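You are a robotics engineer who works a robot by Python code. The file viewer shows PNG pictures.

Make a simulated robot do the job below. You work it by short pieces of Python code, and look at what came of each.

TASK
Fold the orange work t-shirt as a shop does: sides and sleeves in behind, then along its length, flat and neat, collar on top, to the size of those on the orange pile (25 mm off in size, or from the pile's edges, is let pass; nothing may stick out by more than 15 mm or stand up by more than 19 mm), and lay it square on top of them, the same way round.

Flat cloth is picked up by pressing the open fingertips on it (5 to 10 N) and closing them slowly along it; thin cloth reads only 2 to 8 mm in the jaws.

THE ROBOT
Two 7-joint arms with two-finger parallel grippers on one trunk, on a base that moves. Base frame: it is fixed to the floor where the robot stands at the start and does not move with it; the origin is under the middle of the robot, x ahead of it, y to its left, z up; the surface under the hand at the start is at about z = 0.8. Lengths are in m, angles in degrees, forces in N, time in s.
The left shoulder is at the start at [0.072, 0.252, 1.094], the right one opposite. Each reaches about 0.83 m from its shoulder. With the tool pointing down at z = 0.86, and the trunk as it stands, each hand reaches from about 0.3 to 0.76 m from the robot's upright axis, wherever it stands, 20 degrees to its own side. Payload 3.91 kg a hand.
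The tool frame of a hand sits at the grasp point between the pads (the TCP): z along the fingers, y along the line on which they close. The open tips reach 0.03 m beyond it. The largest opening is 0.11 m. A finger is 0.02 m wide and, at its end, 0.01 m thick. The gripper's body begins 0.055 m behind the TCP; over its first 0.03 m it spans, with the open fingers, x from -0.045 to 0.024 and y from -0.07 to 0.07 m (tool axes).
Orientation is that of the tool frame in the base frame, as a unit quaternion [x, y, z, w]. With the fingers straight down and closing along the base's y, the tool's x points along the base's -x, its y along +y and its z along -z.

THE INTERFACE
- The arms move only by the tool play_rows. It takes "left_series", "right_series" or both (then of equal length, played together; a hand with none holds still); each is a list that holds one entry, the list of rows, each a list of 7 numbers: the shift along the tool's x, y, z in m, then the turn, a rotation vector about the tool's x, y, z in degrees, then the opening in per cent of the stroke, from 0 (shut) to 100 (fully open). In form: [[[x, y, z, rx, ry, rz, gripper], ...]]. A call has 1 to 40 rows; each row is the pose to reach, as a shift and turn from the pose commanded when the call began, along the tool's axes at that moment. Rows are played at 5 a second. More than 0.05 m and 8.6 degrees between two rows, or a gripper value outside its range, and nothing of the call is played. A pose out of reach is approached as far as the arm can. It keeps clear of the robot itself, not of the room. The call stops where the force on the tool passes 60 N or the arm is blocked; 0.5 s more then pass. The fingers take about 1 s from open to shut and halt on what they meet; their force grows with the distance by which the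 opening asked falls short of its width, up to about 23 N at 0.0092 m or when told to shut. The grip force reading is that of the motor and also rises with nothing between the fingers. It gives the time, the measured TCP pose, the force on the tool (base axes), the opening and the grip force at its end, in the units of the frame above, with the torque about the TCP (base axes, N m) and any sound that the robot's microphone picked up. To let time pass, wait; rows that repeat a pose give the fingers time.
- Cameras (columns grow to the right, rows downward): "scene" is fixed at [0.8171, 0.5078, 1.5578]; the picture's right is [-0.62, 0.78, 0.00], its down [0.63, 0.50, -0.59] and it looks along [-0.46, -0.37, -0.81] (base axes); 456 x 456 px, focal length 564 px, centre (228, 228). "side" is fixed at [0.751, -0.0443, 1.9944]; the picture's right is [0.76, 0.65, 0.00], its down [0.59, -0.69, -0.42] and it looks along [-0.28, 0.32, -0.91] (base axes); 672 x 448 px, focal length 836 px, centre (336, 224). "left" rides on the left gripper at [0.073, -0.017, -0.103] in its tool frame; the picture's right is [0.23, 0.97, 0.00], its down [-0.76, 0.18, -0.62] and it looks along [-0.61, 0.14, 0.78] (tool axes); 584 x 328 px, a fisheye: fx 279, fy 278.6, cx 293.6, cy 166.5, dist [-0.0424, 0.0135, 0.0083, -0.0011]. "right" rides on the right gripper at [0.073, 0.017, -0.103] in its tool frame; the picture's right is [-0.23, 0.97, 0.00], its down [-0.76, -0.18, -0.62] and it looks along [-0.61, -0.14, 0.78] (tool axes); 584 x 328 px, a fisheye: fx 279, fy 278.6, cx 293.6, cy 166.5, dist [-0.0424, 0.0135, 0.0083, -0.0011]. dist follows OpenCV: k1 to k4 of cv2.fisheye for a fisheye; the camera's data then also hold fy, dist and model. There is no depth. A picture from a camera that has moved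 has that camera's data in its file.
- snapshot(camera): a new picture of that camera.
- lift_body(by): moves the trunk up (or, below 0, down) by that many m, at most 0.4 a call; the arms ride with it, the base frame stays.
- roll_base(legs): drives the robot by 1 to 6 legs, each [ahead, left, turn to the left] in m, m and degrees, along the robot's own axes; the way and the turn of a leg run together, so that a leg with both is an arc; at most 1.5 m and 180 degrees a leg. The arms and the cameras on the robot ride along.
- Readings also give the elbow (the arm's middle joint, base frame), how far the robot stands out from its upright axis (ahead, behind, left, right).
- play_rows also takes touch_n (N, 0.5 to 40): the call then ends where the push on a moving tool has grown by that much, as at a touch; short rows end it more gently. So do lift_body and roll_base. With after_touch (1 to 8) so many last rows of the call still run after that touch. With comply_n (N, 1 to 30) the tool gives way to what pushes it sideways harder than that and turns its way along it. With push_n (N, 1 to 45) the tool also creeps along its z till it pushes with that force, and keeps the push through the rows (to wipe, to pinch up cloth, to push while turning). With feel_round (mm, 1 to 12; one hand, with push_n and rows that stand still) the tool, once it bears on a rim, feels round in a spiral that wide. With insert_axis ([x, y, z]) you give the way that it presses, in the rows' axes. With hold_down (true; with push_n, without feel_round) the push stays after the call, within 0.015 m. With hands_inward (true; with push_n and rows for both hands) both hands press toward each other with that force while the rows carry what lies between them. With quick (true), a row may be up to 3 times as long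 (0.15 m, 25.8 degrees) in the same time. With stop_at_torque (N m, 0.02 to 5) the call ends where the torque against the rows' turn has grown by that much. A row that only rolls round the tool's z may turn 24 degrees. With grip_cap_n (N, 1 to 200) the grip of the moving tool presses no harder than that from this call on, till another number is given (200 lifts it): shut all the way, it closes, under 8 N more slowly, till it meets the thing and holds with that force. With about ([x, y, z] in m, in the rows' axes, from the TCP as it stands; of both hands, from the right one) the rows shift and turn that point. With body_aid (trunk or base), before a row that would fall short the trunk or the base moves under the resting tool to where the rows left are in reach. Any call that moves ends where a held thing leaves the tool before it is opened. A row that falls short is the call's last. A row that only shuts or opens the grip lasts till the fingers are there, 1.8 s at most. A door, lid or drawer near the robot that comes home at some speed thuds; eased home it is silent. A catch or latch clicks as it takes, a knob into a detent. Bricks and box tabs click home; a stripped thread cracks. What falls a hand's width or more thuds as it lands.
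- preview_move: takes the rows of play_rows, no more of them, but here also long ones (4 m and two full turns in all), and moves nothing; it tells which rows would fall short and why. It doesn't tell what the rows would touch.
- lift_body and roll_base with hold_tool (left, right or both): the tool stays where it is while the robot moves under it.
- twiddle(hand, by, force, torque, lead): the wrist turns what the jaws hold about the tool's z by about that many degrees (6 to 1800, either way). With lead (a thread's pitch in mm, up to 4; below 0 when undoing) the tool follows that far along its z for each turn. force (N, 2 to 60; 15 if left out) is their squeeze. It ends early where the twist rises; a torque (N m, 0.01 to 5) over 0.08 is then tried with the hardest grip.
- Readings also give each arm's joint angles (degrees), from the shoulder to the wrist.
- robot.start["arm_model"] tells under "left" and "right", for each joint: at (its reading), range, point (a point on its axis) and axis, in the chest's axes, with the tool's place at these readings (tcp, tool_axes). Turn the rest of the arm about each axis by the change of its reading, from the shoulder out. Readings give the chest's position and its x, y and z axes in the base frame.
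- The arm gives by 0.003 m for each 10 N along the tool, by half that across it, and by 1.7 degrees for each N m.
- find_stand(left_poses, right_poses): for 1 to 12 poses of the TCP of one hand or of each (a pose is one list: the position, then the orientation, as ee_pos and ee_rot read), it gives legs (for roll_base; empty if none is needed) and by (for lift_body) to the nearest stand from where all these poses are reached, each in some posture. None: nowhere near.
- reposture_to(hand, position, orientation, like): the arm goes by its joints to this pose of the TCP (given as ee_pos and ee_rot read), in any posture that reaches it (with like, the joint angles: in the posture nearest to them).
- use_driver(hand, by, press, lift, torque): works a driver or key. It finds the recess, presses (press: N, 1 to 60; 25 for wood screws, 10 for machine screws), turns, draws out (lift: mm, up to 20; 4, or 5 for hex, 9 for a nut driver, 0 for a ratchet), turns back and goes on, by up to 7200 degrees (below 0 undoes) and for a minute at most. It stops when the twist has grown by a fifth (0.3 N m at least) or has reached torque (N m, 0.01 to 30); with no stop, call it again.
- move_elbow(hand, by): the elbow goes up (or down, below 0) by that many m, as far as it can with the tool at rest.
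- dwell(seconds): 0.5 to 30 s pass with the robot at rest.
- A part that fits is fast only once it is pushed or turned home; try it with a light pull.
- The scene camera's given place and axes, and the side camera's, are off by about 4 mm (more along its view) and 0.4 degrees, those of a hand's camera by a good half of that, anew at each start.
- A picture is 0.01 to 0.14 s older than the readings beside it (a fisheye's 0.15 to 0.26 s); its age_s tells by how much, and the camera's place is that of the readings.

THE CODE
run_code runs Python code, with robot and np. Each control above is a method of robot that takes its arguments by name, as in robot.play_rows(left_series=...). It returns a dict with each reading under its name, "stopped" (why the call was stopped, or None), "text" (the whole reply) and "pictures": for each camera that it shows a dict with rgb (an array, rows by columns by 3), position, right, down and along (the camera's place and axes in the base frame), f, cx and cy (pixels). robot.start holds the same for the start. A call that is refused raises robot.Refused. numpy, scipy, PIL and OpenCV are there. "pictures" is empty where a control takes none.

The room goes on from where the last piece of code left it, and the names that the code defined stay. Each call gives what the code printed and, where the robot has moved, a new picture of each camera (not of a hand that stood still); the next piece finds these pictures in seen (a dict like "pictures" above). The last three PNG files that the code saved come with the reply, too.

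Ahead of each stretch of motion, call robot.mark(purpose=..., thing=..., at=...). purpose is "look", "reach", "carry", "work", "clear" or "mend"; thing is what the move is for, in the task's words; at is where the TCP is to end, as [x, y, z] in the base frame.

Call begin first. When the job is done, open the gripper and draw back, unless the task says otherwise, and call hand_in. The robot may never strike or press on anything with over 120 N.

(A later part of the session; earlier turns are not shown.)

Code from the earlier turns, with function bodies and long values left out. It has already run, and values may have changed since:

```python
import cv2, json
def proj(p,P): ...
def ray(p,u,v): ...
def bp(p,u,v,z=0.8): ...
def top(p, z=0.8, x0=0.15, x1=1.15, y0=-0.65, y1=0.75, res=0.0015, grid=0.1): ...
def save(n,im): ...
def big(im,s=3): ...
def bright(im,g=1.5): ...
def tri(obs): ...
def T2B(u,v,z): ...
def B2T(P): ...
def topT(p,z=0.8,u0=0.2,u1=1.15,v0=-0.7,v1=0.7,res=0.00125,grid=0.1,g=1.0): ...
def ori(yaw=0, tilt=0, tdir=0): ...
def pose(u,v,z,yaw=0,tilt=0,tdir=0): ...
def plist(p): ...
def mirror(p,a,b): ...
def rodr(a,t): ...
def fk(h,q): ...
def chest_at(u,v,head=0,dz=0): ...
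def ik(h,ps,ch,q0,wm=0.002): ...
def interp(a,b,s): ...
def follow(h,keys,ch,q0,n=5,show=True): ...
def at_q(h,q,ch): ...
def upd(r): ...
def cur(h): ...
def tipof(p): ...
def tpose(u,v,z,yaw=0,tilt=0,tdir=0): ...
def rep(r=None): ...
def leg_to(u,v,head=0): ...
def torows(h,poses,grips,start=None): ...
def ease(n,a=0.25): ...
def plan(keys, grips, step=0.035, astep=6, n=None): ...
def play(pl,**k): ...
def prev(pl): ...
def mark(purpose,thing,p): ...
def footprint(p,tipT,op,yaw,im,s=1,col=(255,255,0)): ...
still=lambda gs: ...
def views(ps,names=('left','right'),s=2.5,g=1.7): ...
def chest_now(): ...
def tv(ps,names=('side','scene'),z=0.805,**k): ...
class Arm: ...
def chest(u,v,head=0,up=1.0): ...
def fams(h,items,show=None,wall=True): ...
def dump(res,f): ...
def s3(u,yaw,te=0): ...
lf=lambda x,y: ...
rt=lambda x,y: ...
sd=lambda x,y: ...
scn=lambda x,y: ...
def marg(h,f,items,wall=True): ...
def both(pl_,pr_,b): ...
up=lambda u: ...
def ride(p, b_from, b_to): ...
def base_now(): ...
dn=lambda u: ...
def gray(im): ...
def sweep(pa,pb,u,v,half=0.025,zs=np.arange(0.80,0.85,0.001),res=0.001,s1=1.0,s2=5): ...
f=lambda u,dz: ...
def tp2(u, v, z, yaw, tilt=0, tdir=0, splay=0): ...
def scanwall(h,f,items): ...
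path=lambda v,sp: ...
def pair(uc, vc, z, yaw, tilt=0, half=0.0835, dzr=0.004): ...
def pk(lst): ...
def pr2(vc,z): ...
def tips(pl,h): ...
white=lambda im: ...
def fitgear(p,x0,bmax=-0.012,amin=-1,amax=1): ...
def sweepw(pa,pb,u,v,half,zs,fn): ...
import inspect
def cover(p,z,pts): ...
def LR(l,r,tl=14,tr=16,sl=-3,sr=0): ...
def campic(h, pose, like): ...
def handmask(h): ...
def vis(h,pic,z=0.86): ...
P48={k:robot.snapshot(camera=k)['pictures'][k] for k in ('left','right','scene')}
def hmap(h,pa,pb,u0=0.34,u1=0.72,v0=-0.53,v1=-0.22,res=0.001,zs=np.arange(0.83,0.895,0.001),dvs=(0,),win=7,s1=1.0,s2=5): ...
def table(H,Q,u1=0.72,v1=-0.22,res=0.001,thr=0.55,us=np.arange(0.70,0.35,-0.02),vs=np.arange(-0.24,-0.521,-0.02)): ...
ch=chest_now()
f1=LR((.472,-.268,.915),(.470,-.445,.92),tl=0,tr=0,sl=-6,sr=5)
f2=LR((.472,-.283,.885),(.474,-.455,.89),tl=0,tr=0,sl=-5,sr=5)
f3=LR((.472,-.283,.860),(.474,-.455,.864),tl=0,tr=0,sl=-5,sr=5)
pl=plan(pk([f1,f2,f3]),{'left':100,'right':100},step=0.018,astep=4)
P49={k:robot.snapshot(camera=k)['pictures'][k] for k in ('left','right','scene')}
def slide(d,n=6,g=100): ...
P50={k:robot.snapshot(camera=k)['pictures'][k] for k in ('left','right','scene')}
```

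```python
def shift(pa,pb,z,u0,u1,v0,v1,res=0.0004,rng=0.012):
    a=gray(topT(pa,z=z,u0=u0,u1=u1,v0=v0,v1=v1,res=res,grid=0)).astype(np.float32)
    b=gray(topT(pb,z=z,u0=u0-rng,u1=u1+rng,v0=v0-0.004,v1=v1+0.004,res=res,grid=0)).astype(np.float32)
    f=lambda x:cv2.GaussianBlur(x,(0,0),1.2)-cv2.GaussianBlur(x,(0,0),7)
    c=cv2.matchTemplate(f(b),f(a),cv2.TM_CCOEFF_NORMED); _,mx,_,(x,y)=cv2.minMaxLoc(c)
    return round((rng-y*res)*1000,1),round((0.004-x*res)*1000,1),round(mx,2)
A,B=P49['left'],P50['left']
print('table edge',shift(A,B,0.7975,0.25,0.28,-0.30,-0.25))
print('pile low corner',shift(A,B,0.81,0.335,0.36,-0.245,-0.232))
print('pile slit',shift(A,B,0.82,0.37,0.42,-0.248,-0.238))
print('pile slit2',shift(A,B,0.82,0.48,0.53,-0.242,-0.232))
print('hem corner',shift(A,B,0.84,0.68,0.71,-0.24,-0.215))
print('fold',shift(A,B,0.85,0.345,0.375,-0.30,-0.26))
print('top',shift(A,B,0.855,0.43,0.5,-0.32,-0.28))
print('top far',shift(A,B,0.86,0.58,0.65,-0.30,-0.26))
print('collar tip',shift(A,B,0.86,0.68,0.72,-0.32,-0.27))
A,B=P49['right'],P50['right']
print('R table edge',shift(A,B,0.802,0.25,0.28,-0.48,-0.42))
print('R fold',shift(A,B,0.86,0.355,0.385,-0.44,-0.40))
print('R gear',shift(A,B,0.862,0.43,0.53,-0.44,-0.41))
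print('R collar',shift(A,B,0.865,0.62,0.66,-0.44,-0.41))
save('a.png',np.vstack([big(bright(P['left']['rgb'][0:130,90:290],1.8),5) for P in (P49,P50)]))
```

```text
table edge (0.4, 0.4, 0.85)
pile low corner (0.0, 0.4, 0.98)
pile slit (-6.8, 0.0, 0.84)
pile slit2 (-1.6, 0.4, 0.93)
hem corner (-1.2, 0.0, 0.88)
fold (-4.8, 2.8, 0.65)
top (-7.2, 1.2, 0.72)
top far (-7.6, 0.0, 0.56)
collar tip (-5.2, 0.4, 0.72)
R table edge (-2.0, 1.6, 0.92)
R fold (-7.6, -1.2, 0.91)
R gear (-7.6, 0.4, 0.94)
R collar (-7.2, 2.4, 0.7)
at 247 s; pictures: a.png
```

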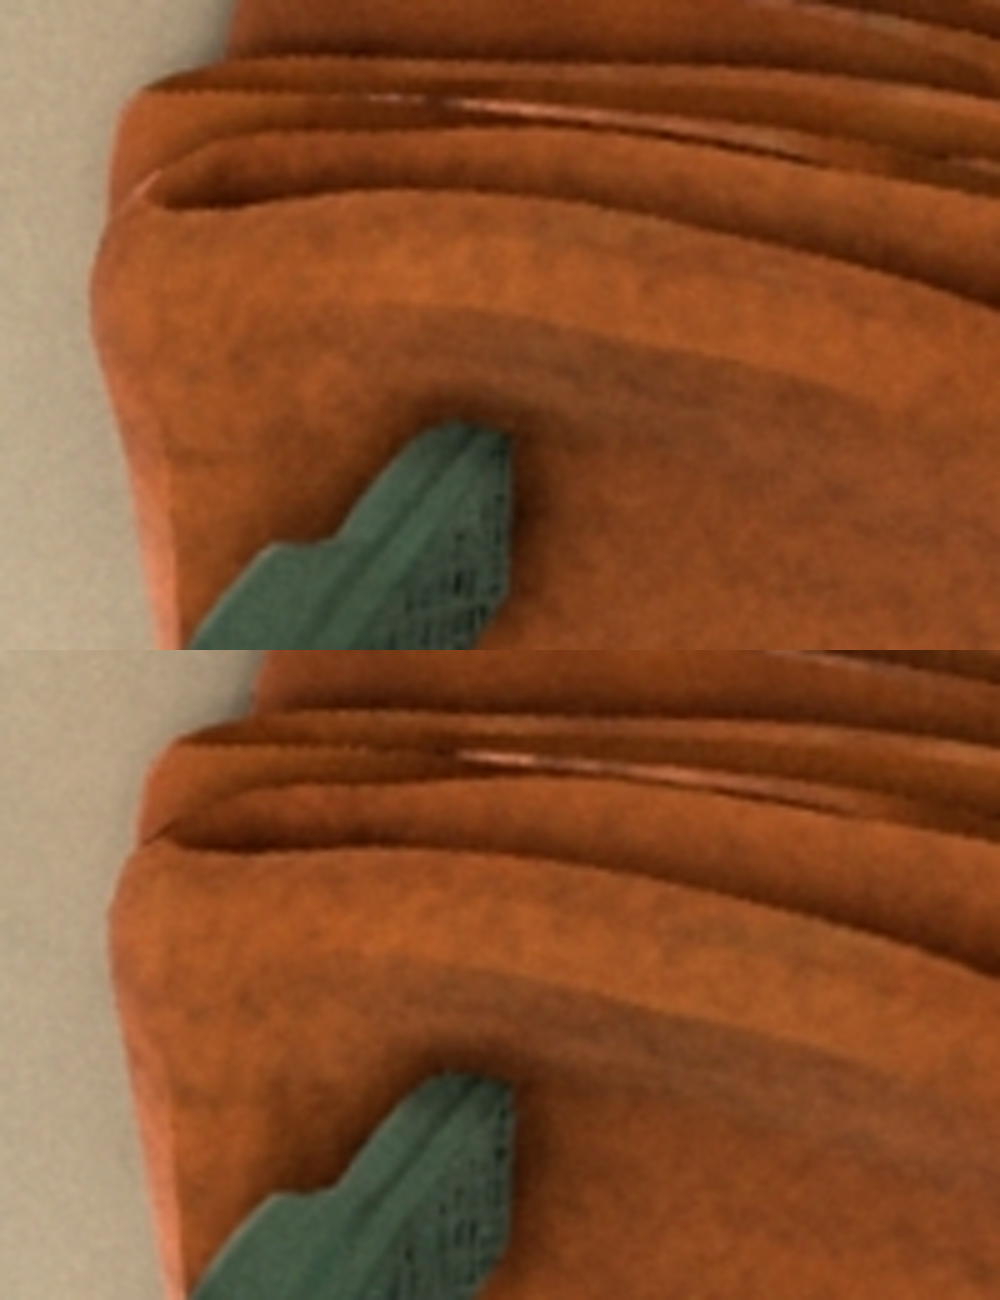

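```python
pl=slide({'left':(-0.005,0,0),'right':(-0.007,0,0)},n=6)
for k in pl: pl[k]=[[[0,0,0,0,0,0,100]]*3+pl[k][0]]
r=play(pl,push_n=14)
P51={k:robot.snapshot(camera=k)['pictures'][k] for k in ('left','right','scene')}
save('a.png',big(bright(P51['left']['rgb'],1.4),2)); save('b.png',big(bright(P51['right']['rgb'],1.4),2))
save('c.png',np.hstack([topT(P['left'],z=0.84,u0=0.31,u1=0.72,v0=-0.33,v1=-0.19,res=0.0004,grid=0.05,g=1.8) for P in (P49,P50,P51)]))
def shifts(Pa,Pb):
    A,B=Pa['left'],Pb['left']
    print('table edge',shift(A,B,0.7975,0.25,0.28,-0.30,-0.25))
    print('pile low corner',shift(A,B,0.81,0.335,0.36,-0.245,-0.232))
    print('hem corner',shift(A,B,0.84,0.68,0.71,-0.24,-0.215))
    print('fold',shift(A,B,0.85,0.345,0.375,-0.30,-0.26))
    print('top',shift(A,B,0.855,0.43,0.5,-0.32,-0.28))
    print('collar tip',shift(A,B,0.86,0.68,0.72,-0.32,-0.27))
    A,B=Pa['right'],Pb['right']
    print('R table edge',shift(A,B,0.802,0.25,0.28,-0.48,-0.42))
    print('R fold',shift(A,B,0.86,0.35,0.38,-0.44,-0.40))
    print('R gear',shift(A,B,0.862,0.43,0.53,-0.44,-0.41))
    print('R collar',shift(A,B,0.865,0.62,0.66,-0.44,-0.41))
shifts(P50,P51)
```

```text
t 248.9 stopped None
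left tip [ 0.4612 -0.2838  0.8476] zax [ 0.   -0.09 -1.  ] F [ 7.9  1.4 14.2] open 0.1096 ff 0.0 q [112   0 -86  84  80 -88  25] elb [0.56 0.02 1.06]
right tip [ 0.4627 -0.4518  0.8501] zax [ 0.01  0.09 -1.  ] F [ 7.  -0.9 14. ] open 0.1093 ff 0.0 q [107  42 -76  89 -95  93 -76] elb [ 0.16 -0.52  1.05]
base [0.108 0.044] -30.9 chest [0.152 0.017 1.109] [0.8209, -0.2811, -0.4971] [-0.362, 0.152]
table edge (0.0, 0.0, 0.93)
pile low corner (-2.0, -0.4, 0.97)
hem corner (-2.4, -0.4, 0.91)
fold (-2.4, 0.4, 0.86)
top (-3.2, 0.4, 0.79)
collar tip (-6.0, 0.0, 0.79)
R table edge (0.4, 1.2, 0.95)
R fold (-4.0, 0.4, 0.95)
R gear (-4.4, 0.4, 0.96)
R collar (-5.6, 0.8, 0.91)
at 251 s; pictures: scene, right, left, side, a.png, b.png, c.png
```

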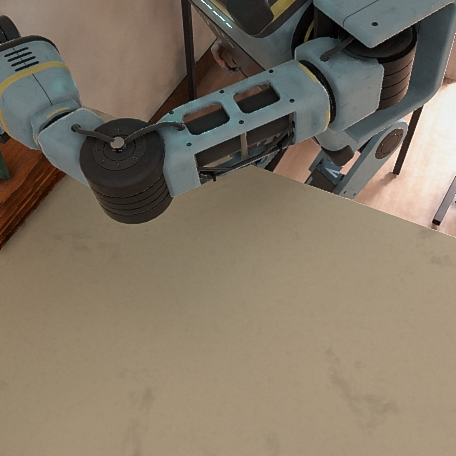

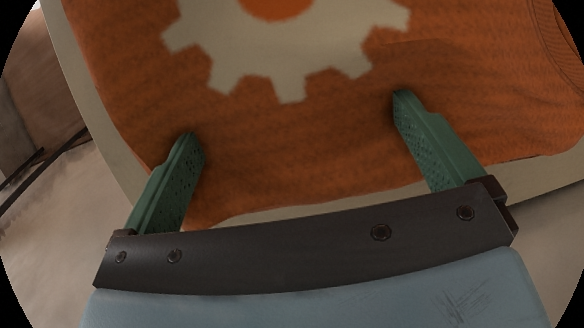

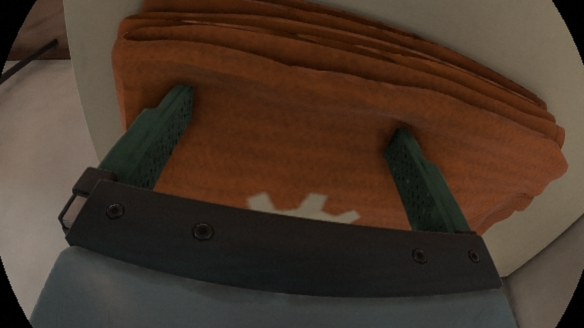

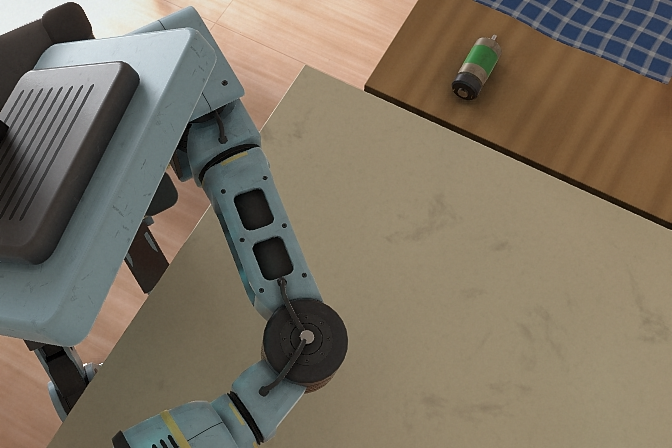

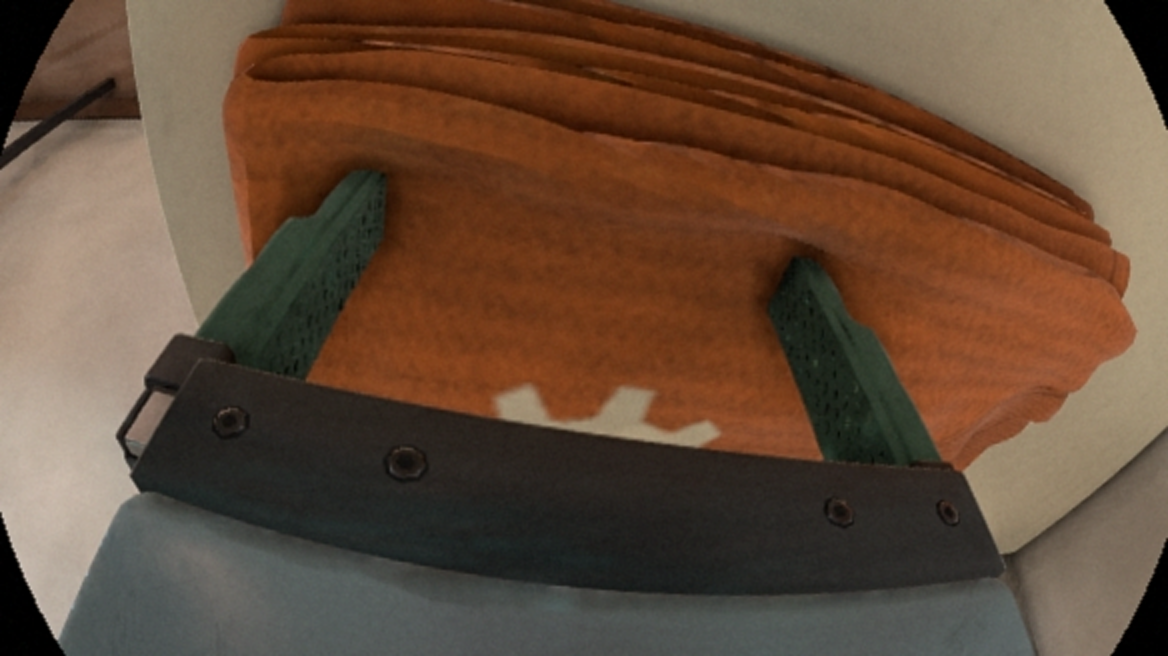

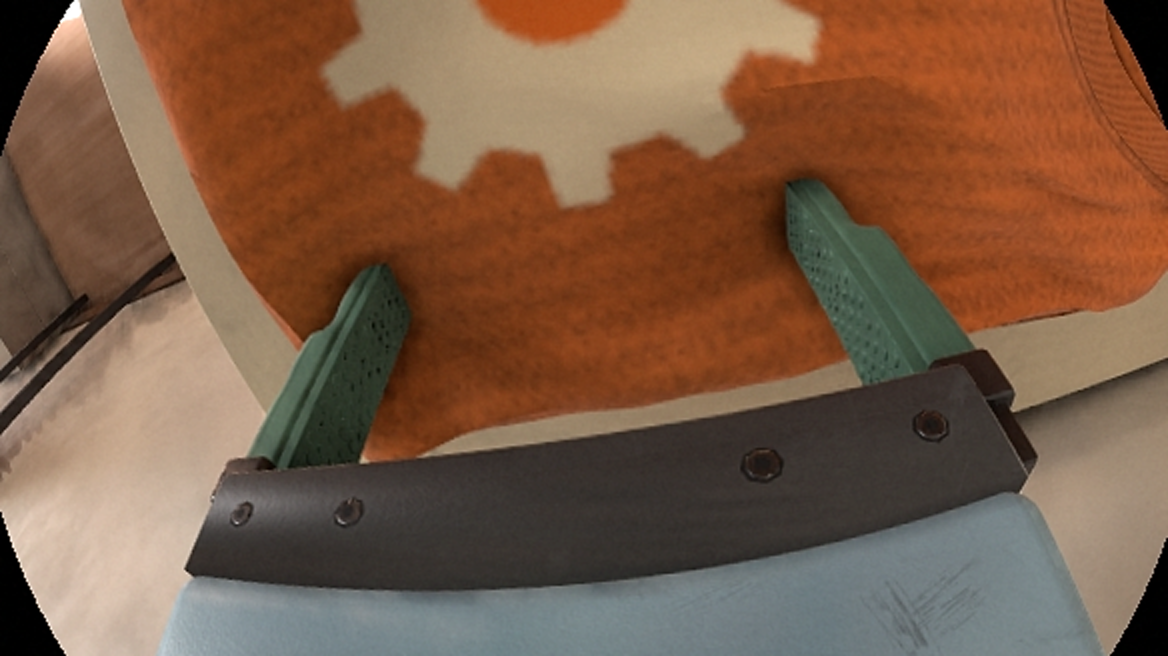

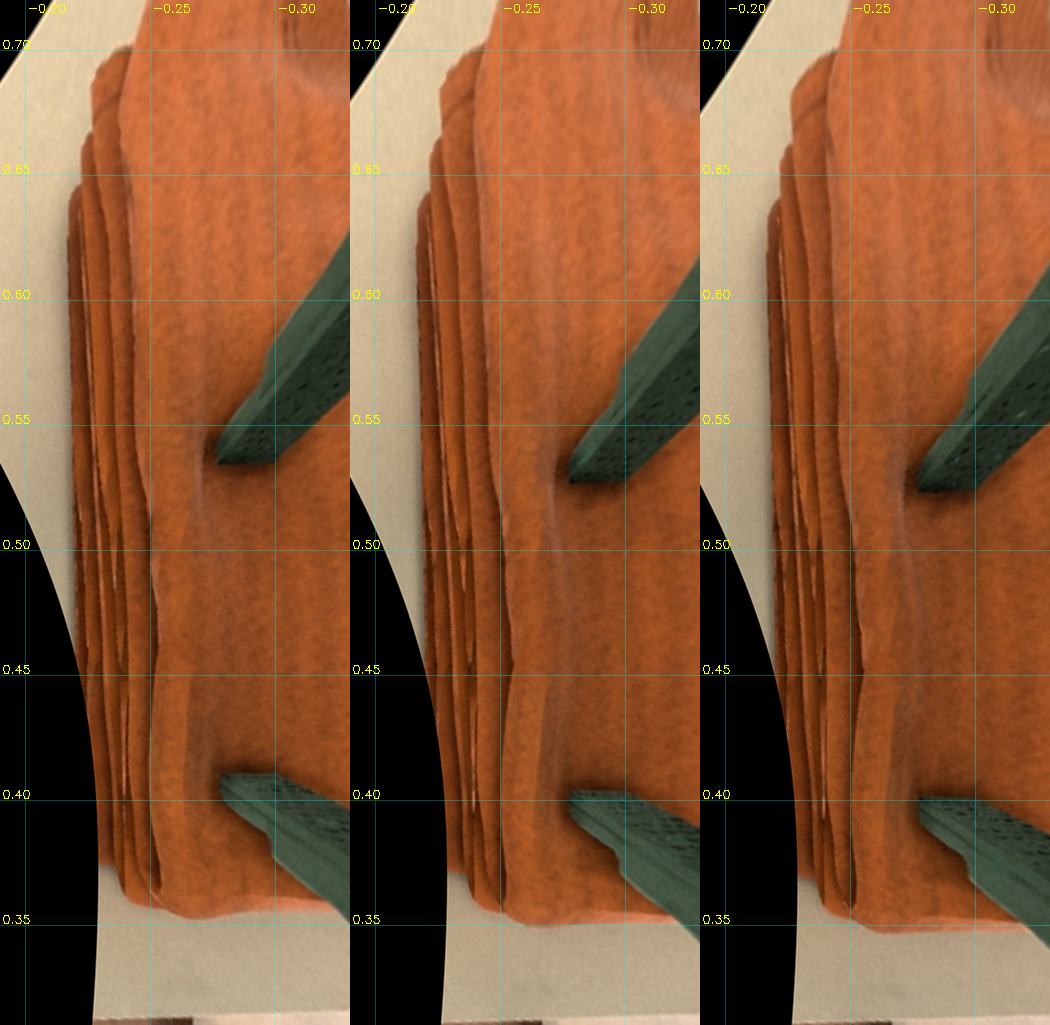

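```python
g1=LR((.462,-.283,.885),(.463,-.452,.888),tl=0,tr=0,sl=-5,sr=5)
g2=LR((.455,-.245,.945),(.452,-.43,.94),tl=0,tr=0,sl=-6,sr=7)
w=(tp2(.44,-.13,1.0,-90,2,0,-8),tp2(.42,-.36,0.995,-90,2,0,10))
print(scanwall('right',0,[(p[1],ch) for p in (g1,g2,w)]))
pl=plan(pk([g1,g2,w]),{'left':100,'right':100},step=0.02,astep=4)
prev(pl)
```

```text
([35, 29, 28], [-0.52, -0.52, -0.52])
15 rows: every row is in reach
at 251 s; pictures: scene, side
```

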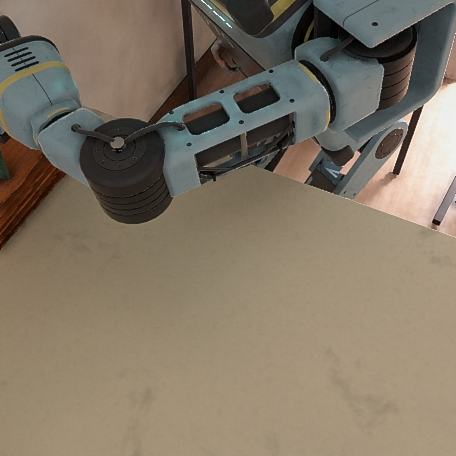

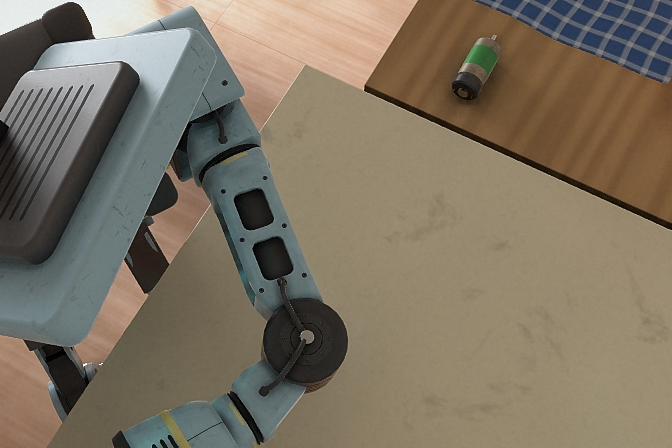

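```python
w=(tp2(.41,-.125,1.0,-90,2,0,-8),tp2(.37,-.35,0.995,-90,4,0,10))
sw=scanwall('right',0,[(p[1],ch) for p in (g1,g2,w)]+[(interp(g2[1],w[1],0.5),ch)]); print(sw)
pl=plan(pk([g1,g2,w]),{'left':100,'right':100},step=0.02,astep=4)
t=robot.preview_move(**pl)['text']; print(t)
if min(sw[1])>-0.535 and 'every row is in reach' in t:
    mark('clear','draw back from the pile',w[1])
    r=play(pl)
    P52={k:robot.snapshot(camera=k)['pictures'][k] for k in ('left','right','scene')}
    save('a.png',big(bright(P52['left']['rgb'],1.4),2)); save('b.png',big(bright(P52['right']['rgb'],1.4),2))
    a=topT(P52['left'],z=0.857,u0=0.3,u1=0.76,v0=-0.56,v1=-0.18,res=0.0006,grid=0.05,g=1.3)
    b=topT(P52['right'],z=0.862,u0=0.3,u1=0.76,v0=-0.56,v1=-0.18,res=0.0006,grid=0.05,g=1.3)
    save('c.png',np.hstack([a,b]))
```

```text
([35, 29, 21, 27], [-0.52, -0.52, -0.54, -0.53])
every row is in reach
at 251 s; pictures: scene, side
```

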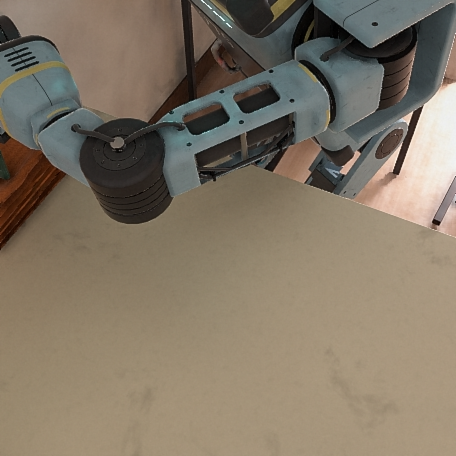

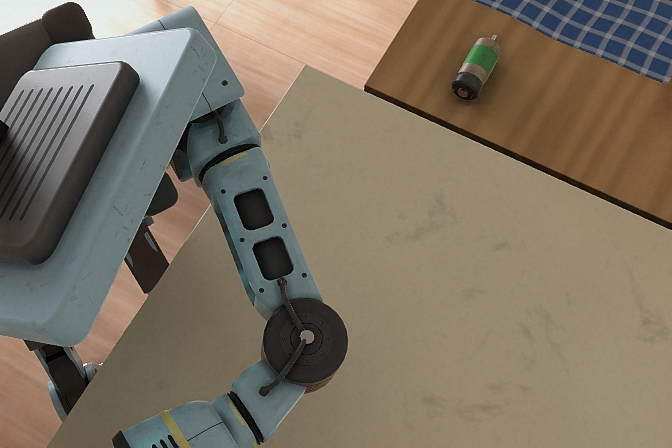

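```python
g2=LR((.465,-.245,.94),(.462,-.43,.935),tl=0,tr=0,sl=-6,sr=7)
w=(tp2(.48,-.15,.99,-90,2,0,-8),tp2(.46,-.375,.98,-90,2,0,10))
pl=plan(pk([g1,g2,w]),{'left':100,'right':100},step=0.02,astep=4)
mark('clear','draw back from the pile',w[1])
r=play(pl)
P52={k:robot.snapshot(camera=k)['pictures'][k] for k in ('left','right','scene')}
save('a.png',big(bright(P52['left']['rgb'],1.4),2)); save('b.png',big(bright(P52['right']['rgb'],1.4),2))
a=topT(P48['right'],z=0.862,u0=0.3,u1=0.76,v0=-0.56,v1=-0.22,res=0.0006,grid=0.05,g=1.3)
b=topT(P52['right'],z=0.862,u0=0.3,u1=0.76,v0=-0.56,v1=-0.22,res=0.0006,grid=0.05,g=1.3)
save('c.png',np.hstack([a,b]))
```

```text
t 253.9 stopped None
left tip [ 0.4769 -0.1512  0.9834] zax [ 0.03 -0.14 -0.99] F [ 0.1 -0.2 -0.9] open 0.1099 ff 0.0 q [ 121   21  -73  114   93 -100   34] elb [0.62 0.14 1.11]
right tip [ 0.457  -0.3759  0.9727] zax [ 0.03  0.18 -0.98] F [0.1 0.4 0. ] open 0.1096 ff 0.1 q [116  39 -69  96 -82 103 -62] elb [ 0.18 -0.51  1.09]
base [0.108 0.044] -30.9 chest [0.151 0.015 1.108] [0.8203, -0.2804, -0.4984] [-0.362, 0.152]
at 254 s; pictures: scene, right, left, side, a.png, b.png, c.png
```

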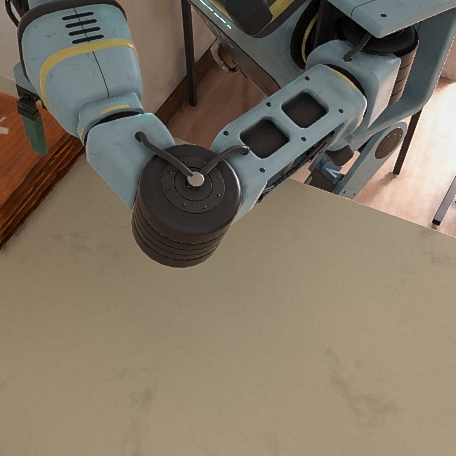

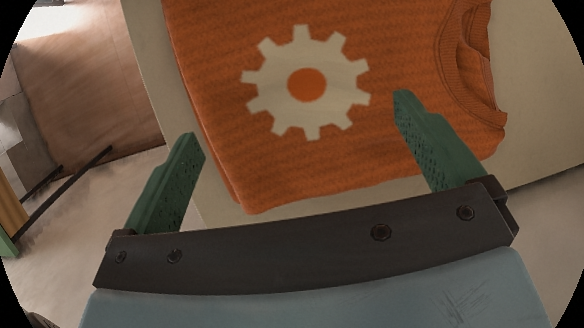

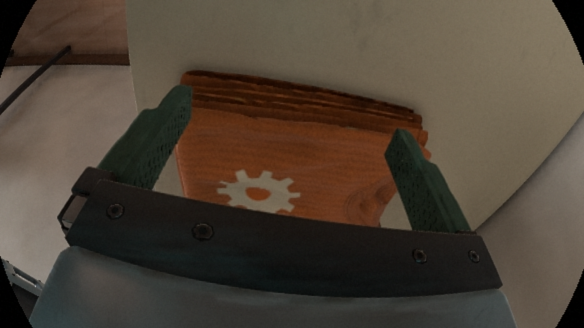

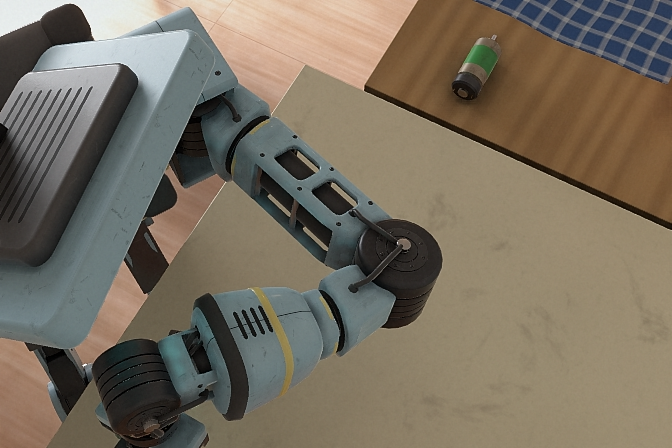

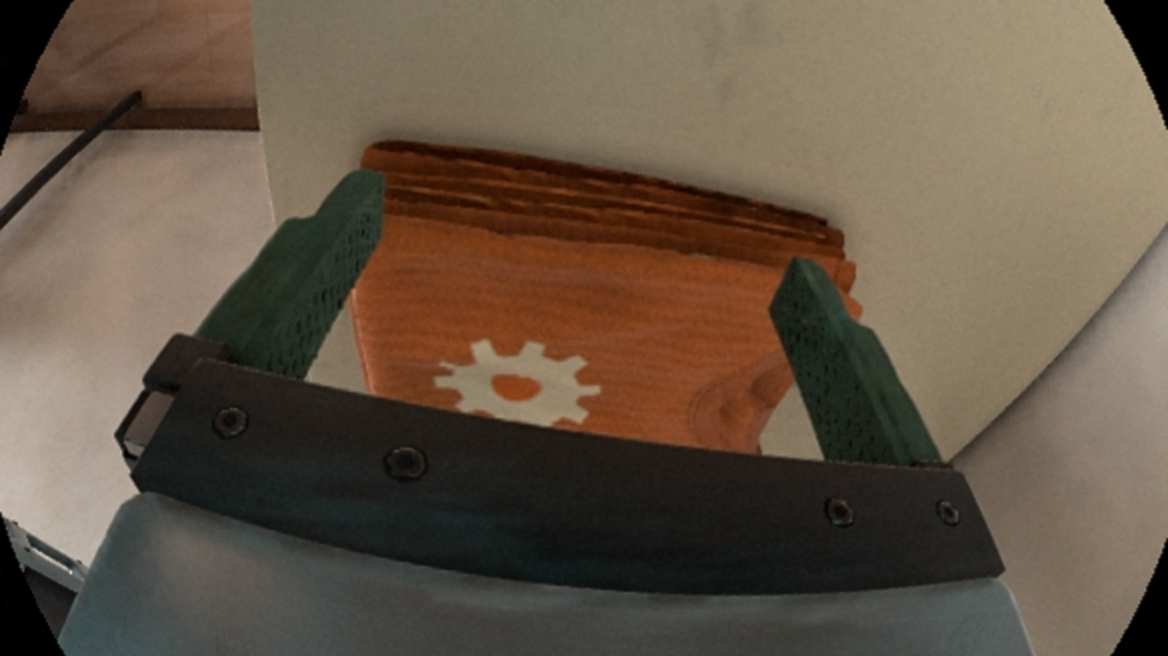

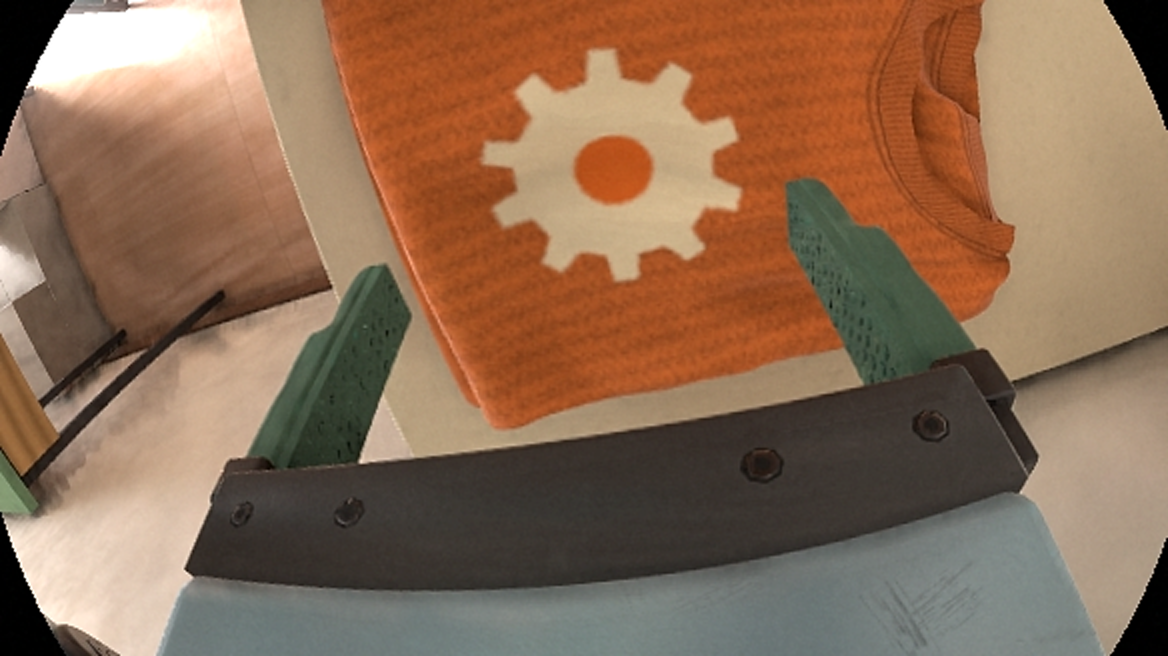

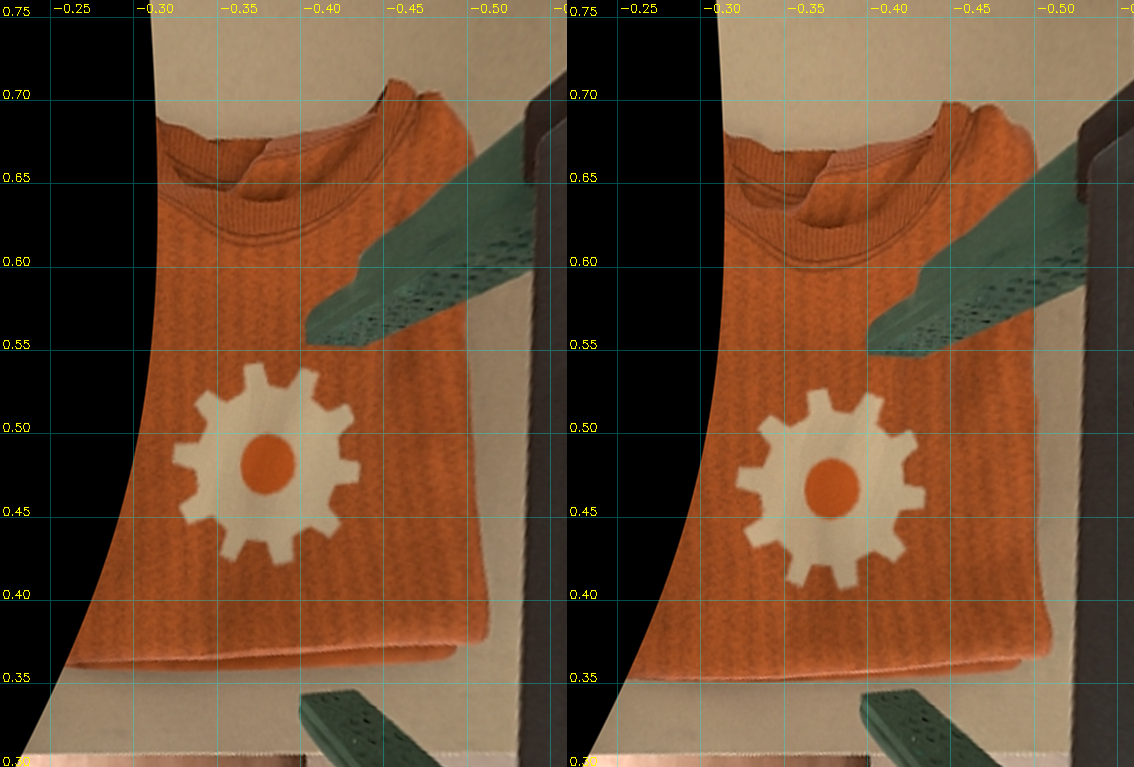

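```python
p=cur('right'); tgt=p[0]+T2B(-0.15,0.035,0)
mark('clear','draw back from the pile',tgt)
r=upd(robot.roll_base(legs=[leg_to(0.108-0.15,0.044+0.035,-30.9)])); rep(r)
P53={k:robot.snapshot(camera=k)['pictures'][k] for k in ('left','right','scene')}
save('a.png',big(bright(P53['left']['rgb'],1.4),2)); save('b.png',big(bright(P53['right']['rgb'],1.4),2))
a=topT(P53['left'],z=0.857,u0=0.3,u1=0.76,v0=-0.56,v1=-0.18,res=0.0006,grid=0.05,g=1.3)
b=topT(P53['right'],z=0.862,u0=0.3,u1=0.76,v0=-0.56,v1=-0.18,res=0.0006,grid=0.05,g=1.3)
save('c.png',np.hstack([a,b]))
```

```text
t 255.6 stopped None
left tip [ 0.326  -0.1126  0.9836] zax [ 0.03 -0.14 -0.99] F [ 0.3 -0.6 -0.9] open 0.1099 ff 0.1 q [ 121   21  -73  114   92 -100   34] elb [0.47 0.17 1.11]
right tip [ 0.3063 -0.338   0.9726] zax [ 0.02  0.18 -0.98] F [ 0.2  0.6 -0.6] open 0.1096 ff 0.1 q [116  39 -69  96 -82 103 -62] elb [ 0.03 -0.48  1.09]
base [-0.045  0.081] -31.1 chest [0.    0.053 1.108] [0.8211, -0.2793, -0.4977] [-0.362, 0.152]
at 256 s; pictures: scene, right, left, side, a.png, b.png, c.png
```

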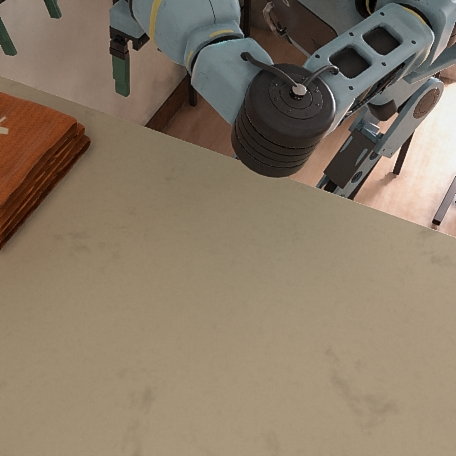

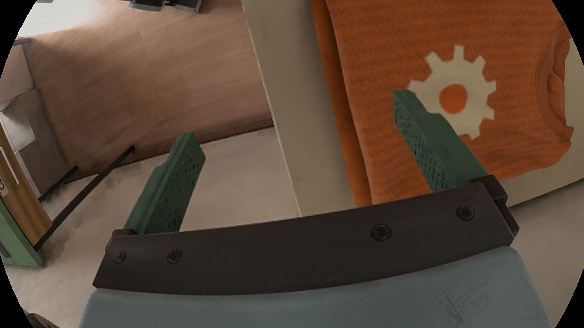

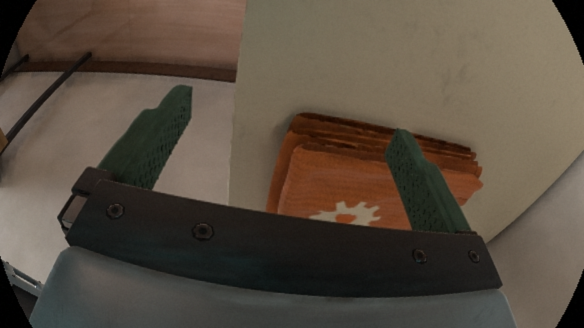

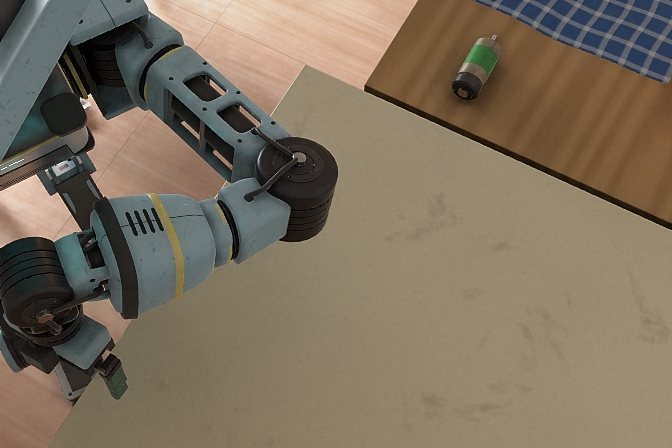

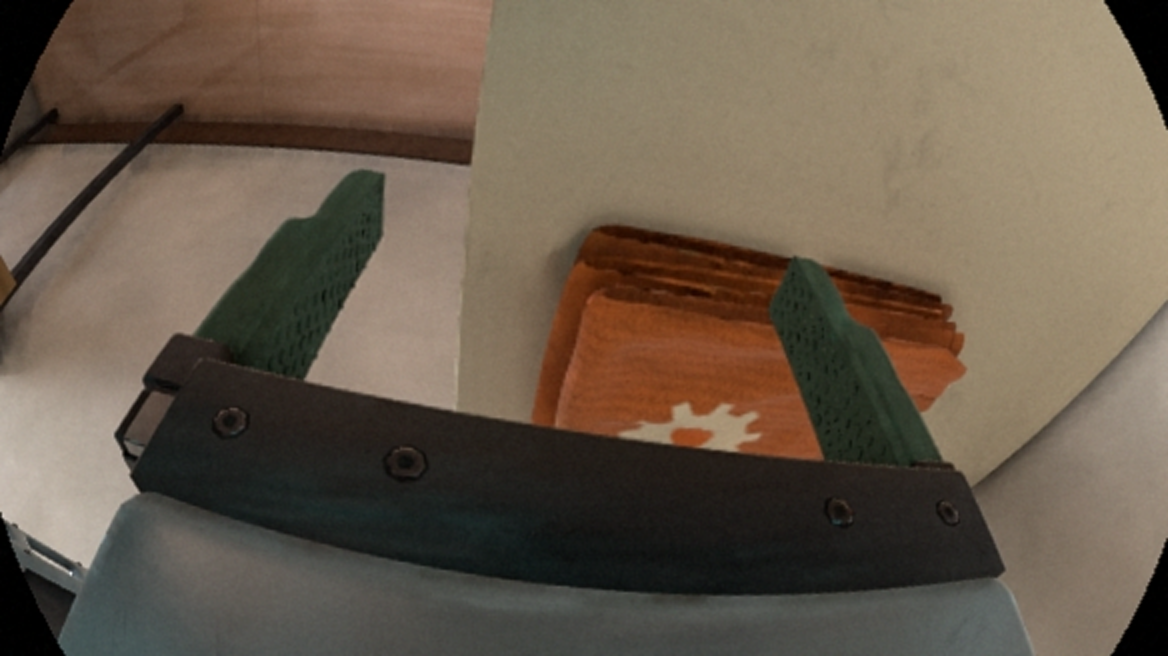

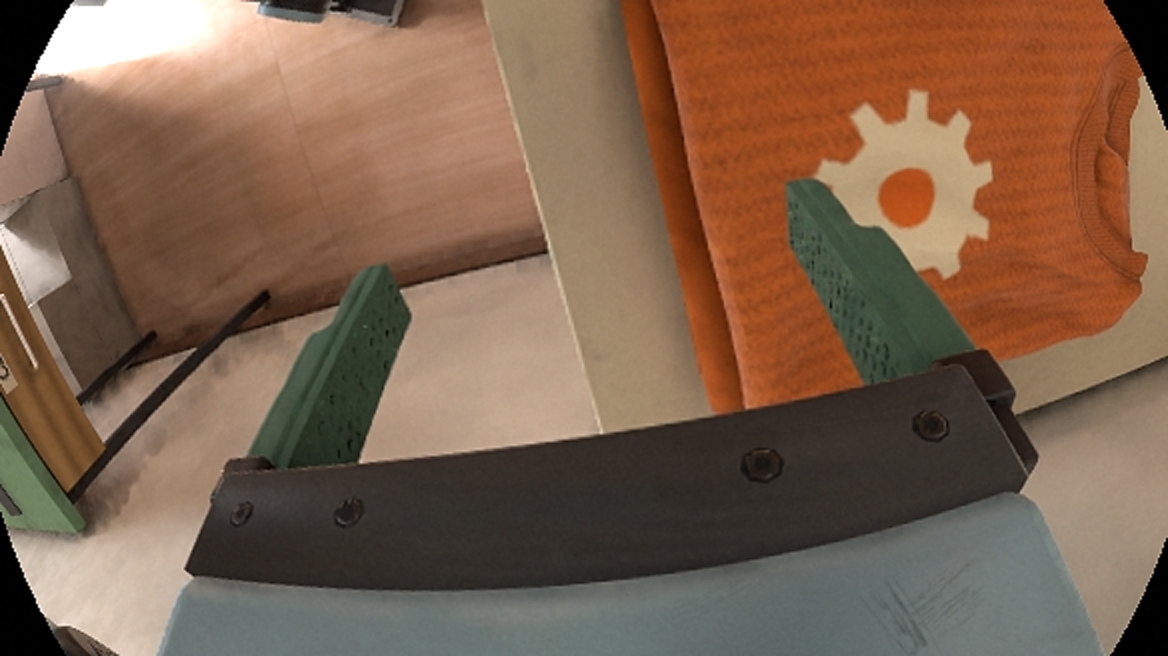

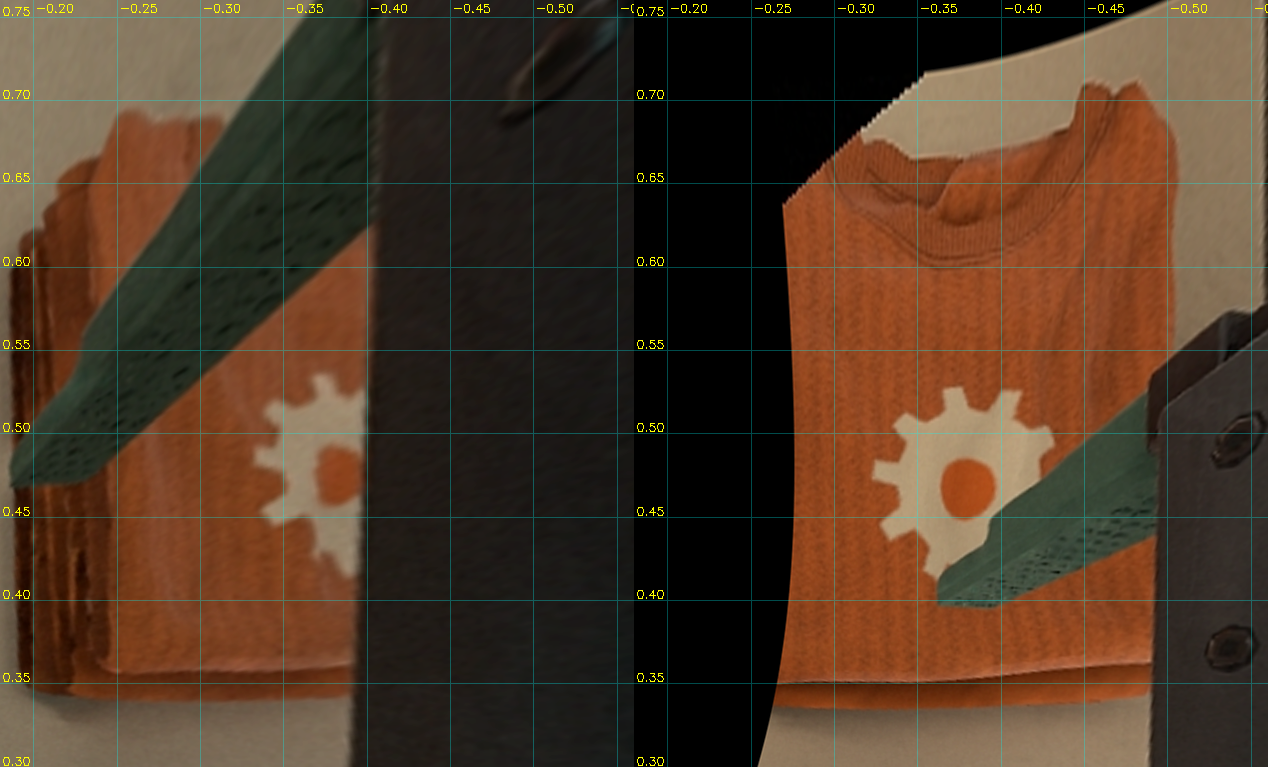

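```python
dvs=np.arange(-0.005,0.003,0.001)
C,zs=hmap('right',P52['right'],P53['right'],dvs=dvs)
print([(round(float(d),3),round(float(C[:,i].max(0).mean()),3)) for i,d in enumerate(dvs)])
Cm=C.max(1); H=zs[Cm.argmax(0)]; Q=Cm.max(0); table(H,Q)
print('table edge shift',shift(P52['right'],P53['right'],0.802,0.25,0.28,-0.46,-0.36))
col=cv2.applyColorMap(np.clip((H-0.845)/0.04*255,0,255).astype(np.uint8),cv2.COLORMAP_JET)[...,::-1].copy(); col[Q<0.55]=0
base=topT(P53['right'],z=0.862,u0=0.34,u1=0.72,v0=-0.53,v1=-0.22,res=0.001,grid=0.05,g=1.3)[:col.shape[0],:col.shape[1]]
save('a.png',big(np.hstack([base,col]),2))
ims=[topT(P53['right'],z=z,u0=0.32,u1=0.39,v0=-0.54,v1=-0.22,res=0.0003,grid=0.02,g=1.5)[:233] for z in (0.824,0.85)]
ims+=[topT(P52['right'],z=z,u0=0.32,u1=0.39,v0=-0.54,v1=-0.22,res=0.0003,grid=0.02,g=1.5)[:233] for z in (0.824,0.855)]
save('b.png',np.vstack(ims))
ims=[]
for z in (0.865,0.873,0.881):
    ims.append(np.vstack([topT(p,z=z,u0=0.58,u1=0.73,v0=-0.53,v1=-0.34,res=0.00045,grid=0.05,g=1.5) for p in (P52['right'],P53['right'])]))
save('c.png',np.hstack(ims))
```

```text
[(-0.005, 0.225), (-0.004, 0.247), (-0.003, 0.275), (-0.002, 0.308), (-0.001, 0.328), (0.0, 0.316), (0.001, 0.28), (0.002, 0.247)]
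     -0.24 -0.26 -0.28 -0.30 -0.32 -0.34 -0.36 -0.38 -0.40 -0.42 -0.44 -0.46 -0.48 -0.50 -0.52
0.70     .     .     .     .     .     .     .     .     .    63    58    81     .     .     .
0.68     .     .     .     .     .     .     .    53    58    61    79    80    82    67     .
0.66     .     .     .     .     .     .    56    54     .    63    68    78    74     .     .
0.64     .     .     .     .    33    65    63    66    66    67    70    71     .     .     .
0.62     .     .     .     .    66    66    64    65    66    66    68     .     .     .     .
0.60     .     .     .     .    68    66    65    66    66    66     .     .     .     .     .
0.58     .     .     .     .    53    68    65    66    67     .     .     .     .     .     .
0.56     .     .     .     .    67    65    64    67     .     .     .     .     .    78     .
0.54     .     .     .     .    67    65    63    64    61     .     .    64    95     .     .
0.52     .     .     .     .     .    65    65    64    66    69    67    64     .     .     .
0.50     .     .     .     .    67    65    66    64    69    68    65     .     .     .     .
0.48     .     .     .     .    69    67    64    62    62    65     .     .     .     .     .
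0.46     .     .     .     .    70    70    61    62    67     .     .     .     .     .     .
0.44     .     .     .    60    69    71    70     .     .     .     .     .     .     .     .
0.42     .     .     .    60    65    71     .     .     .     .     .     .    46     .     .
0.40     .     .    51    62    64    69     .     .     .     .    63    63     .     .     .
0.38     .     .    63    68    69    70    70    69    68    69    62    61     .     .     .
0.36     .     .     .     .     .    59    58    58    61    62    61    60     .     .     .
table edge shift (-2.0, 0.8, 0.44)
at 256 s; pictures: a.png, b.png, c.png
```

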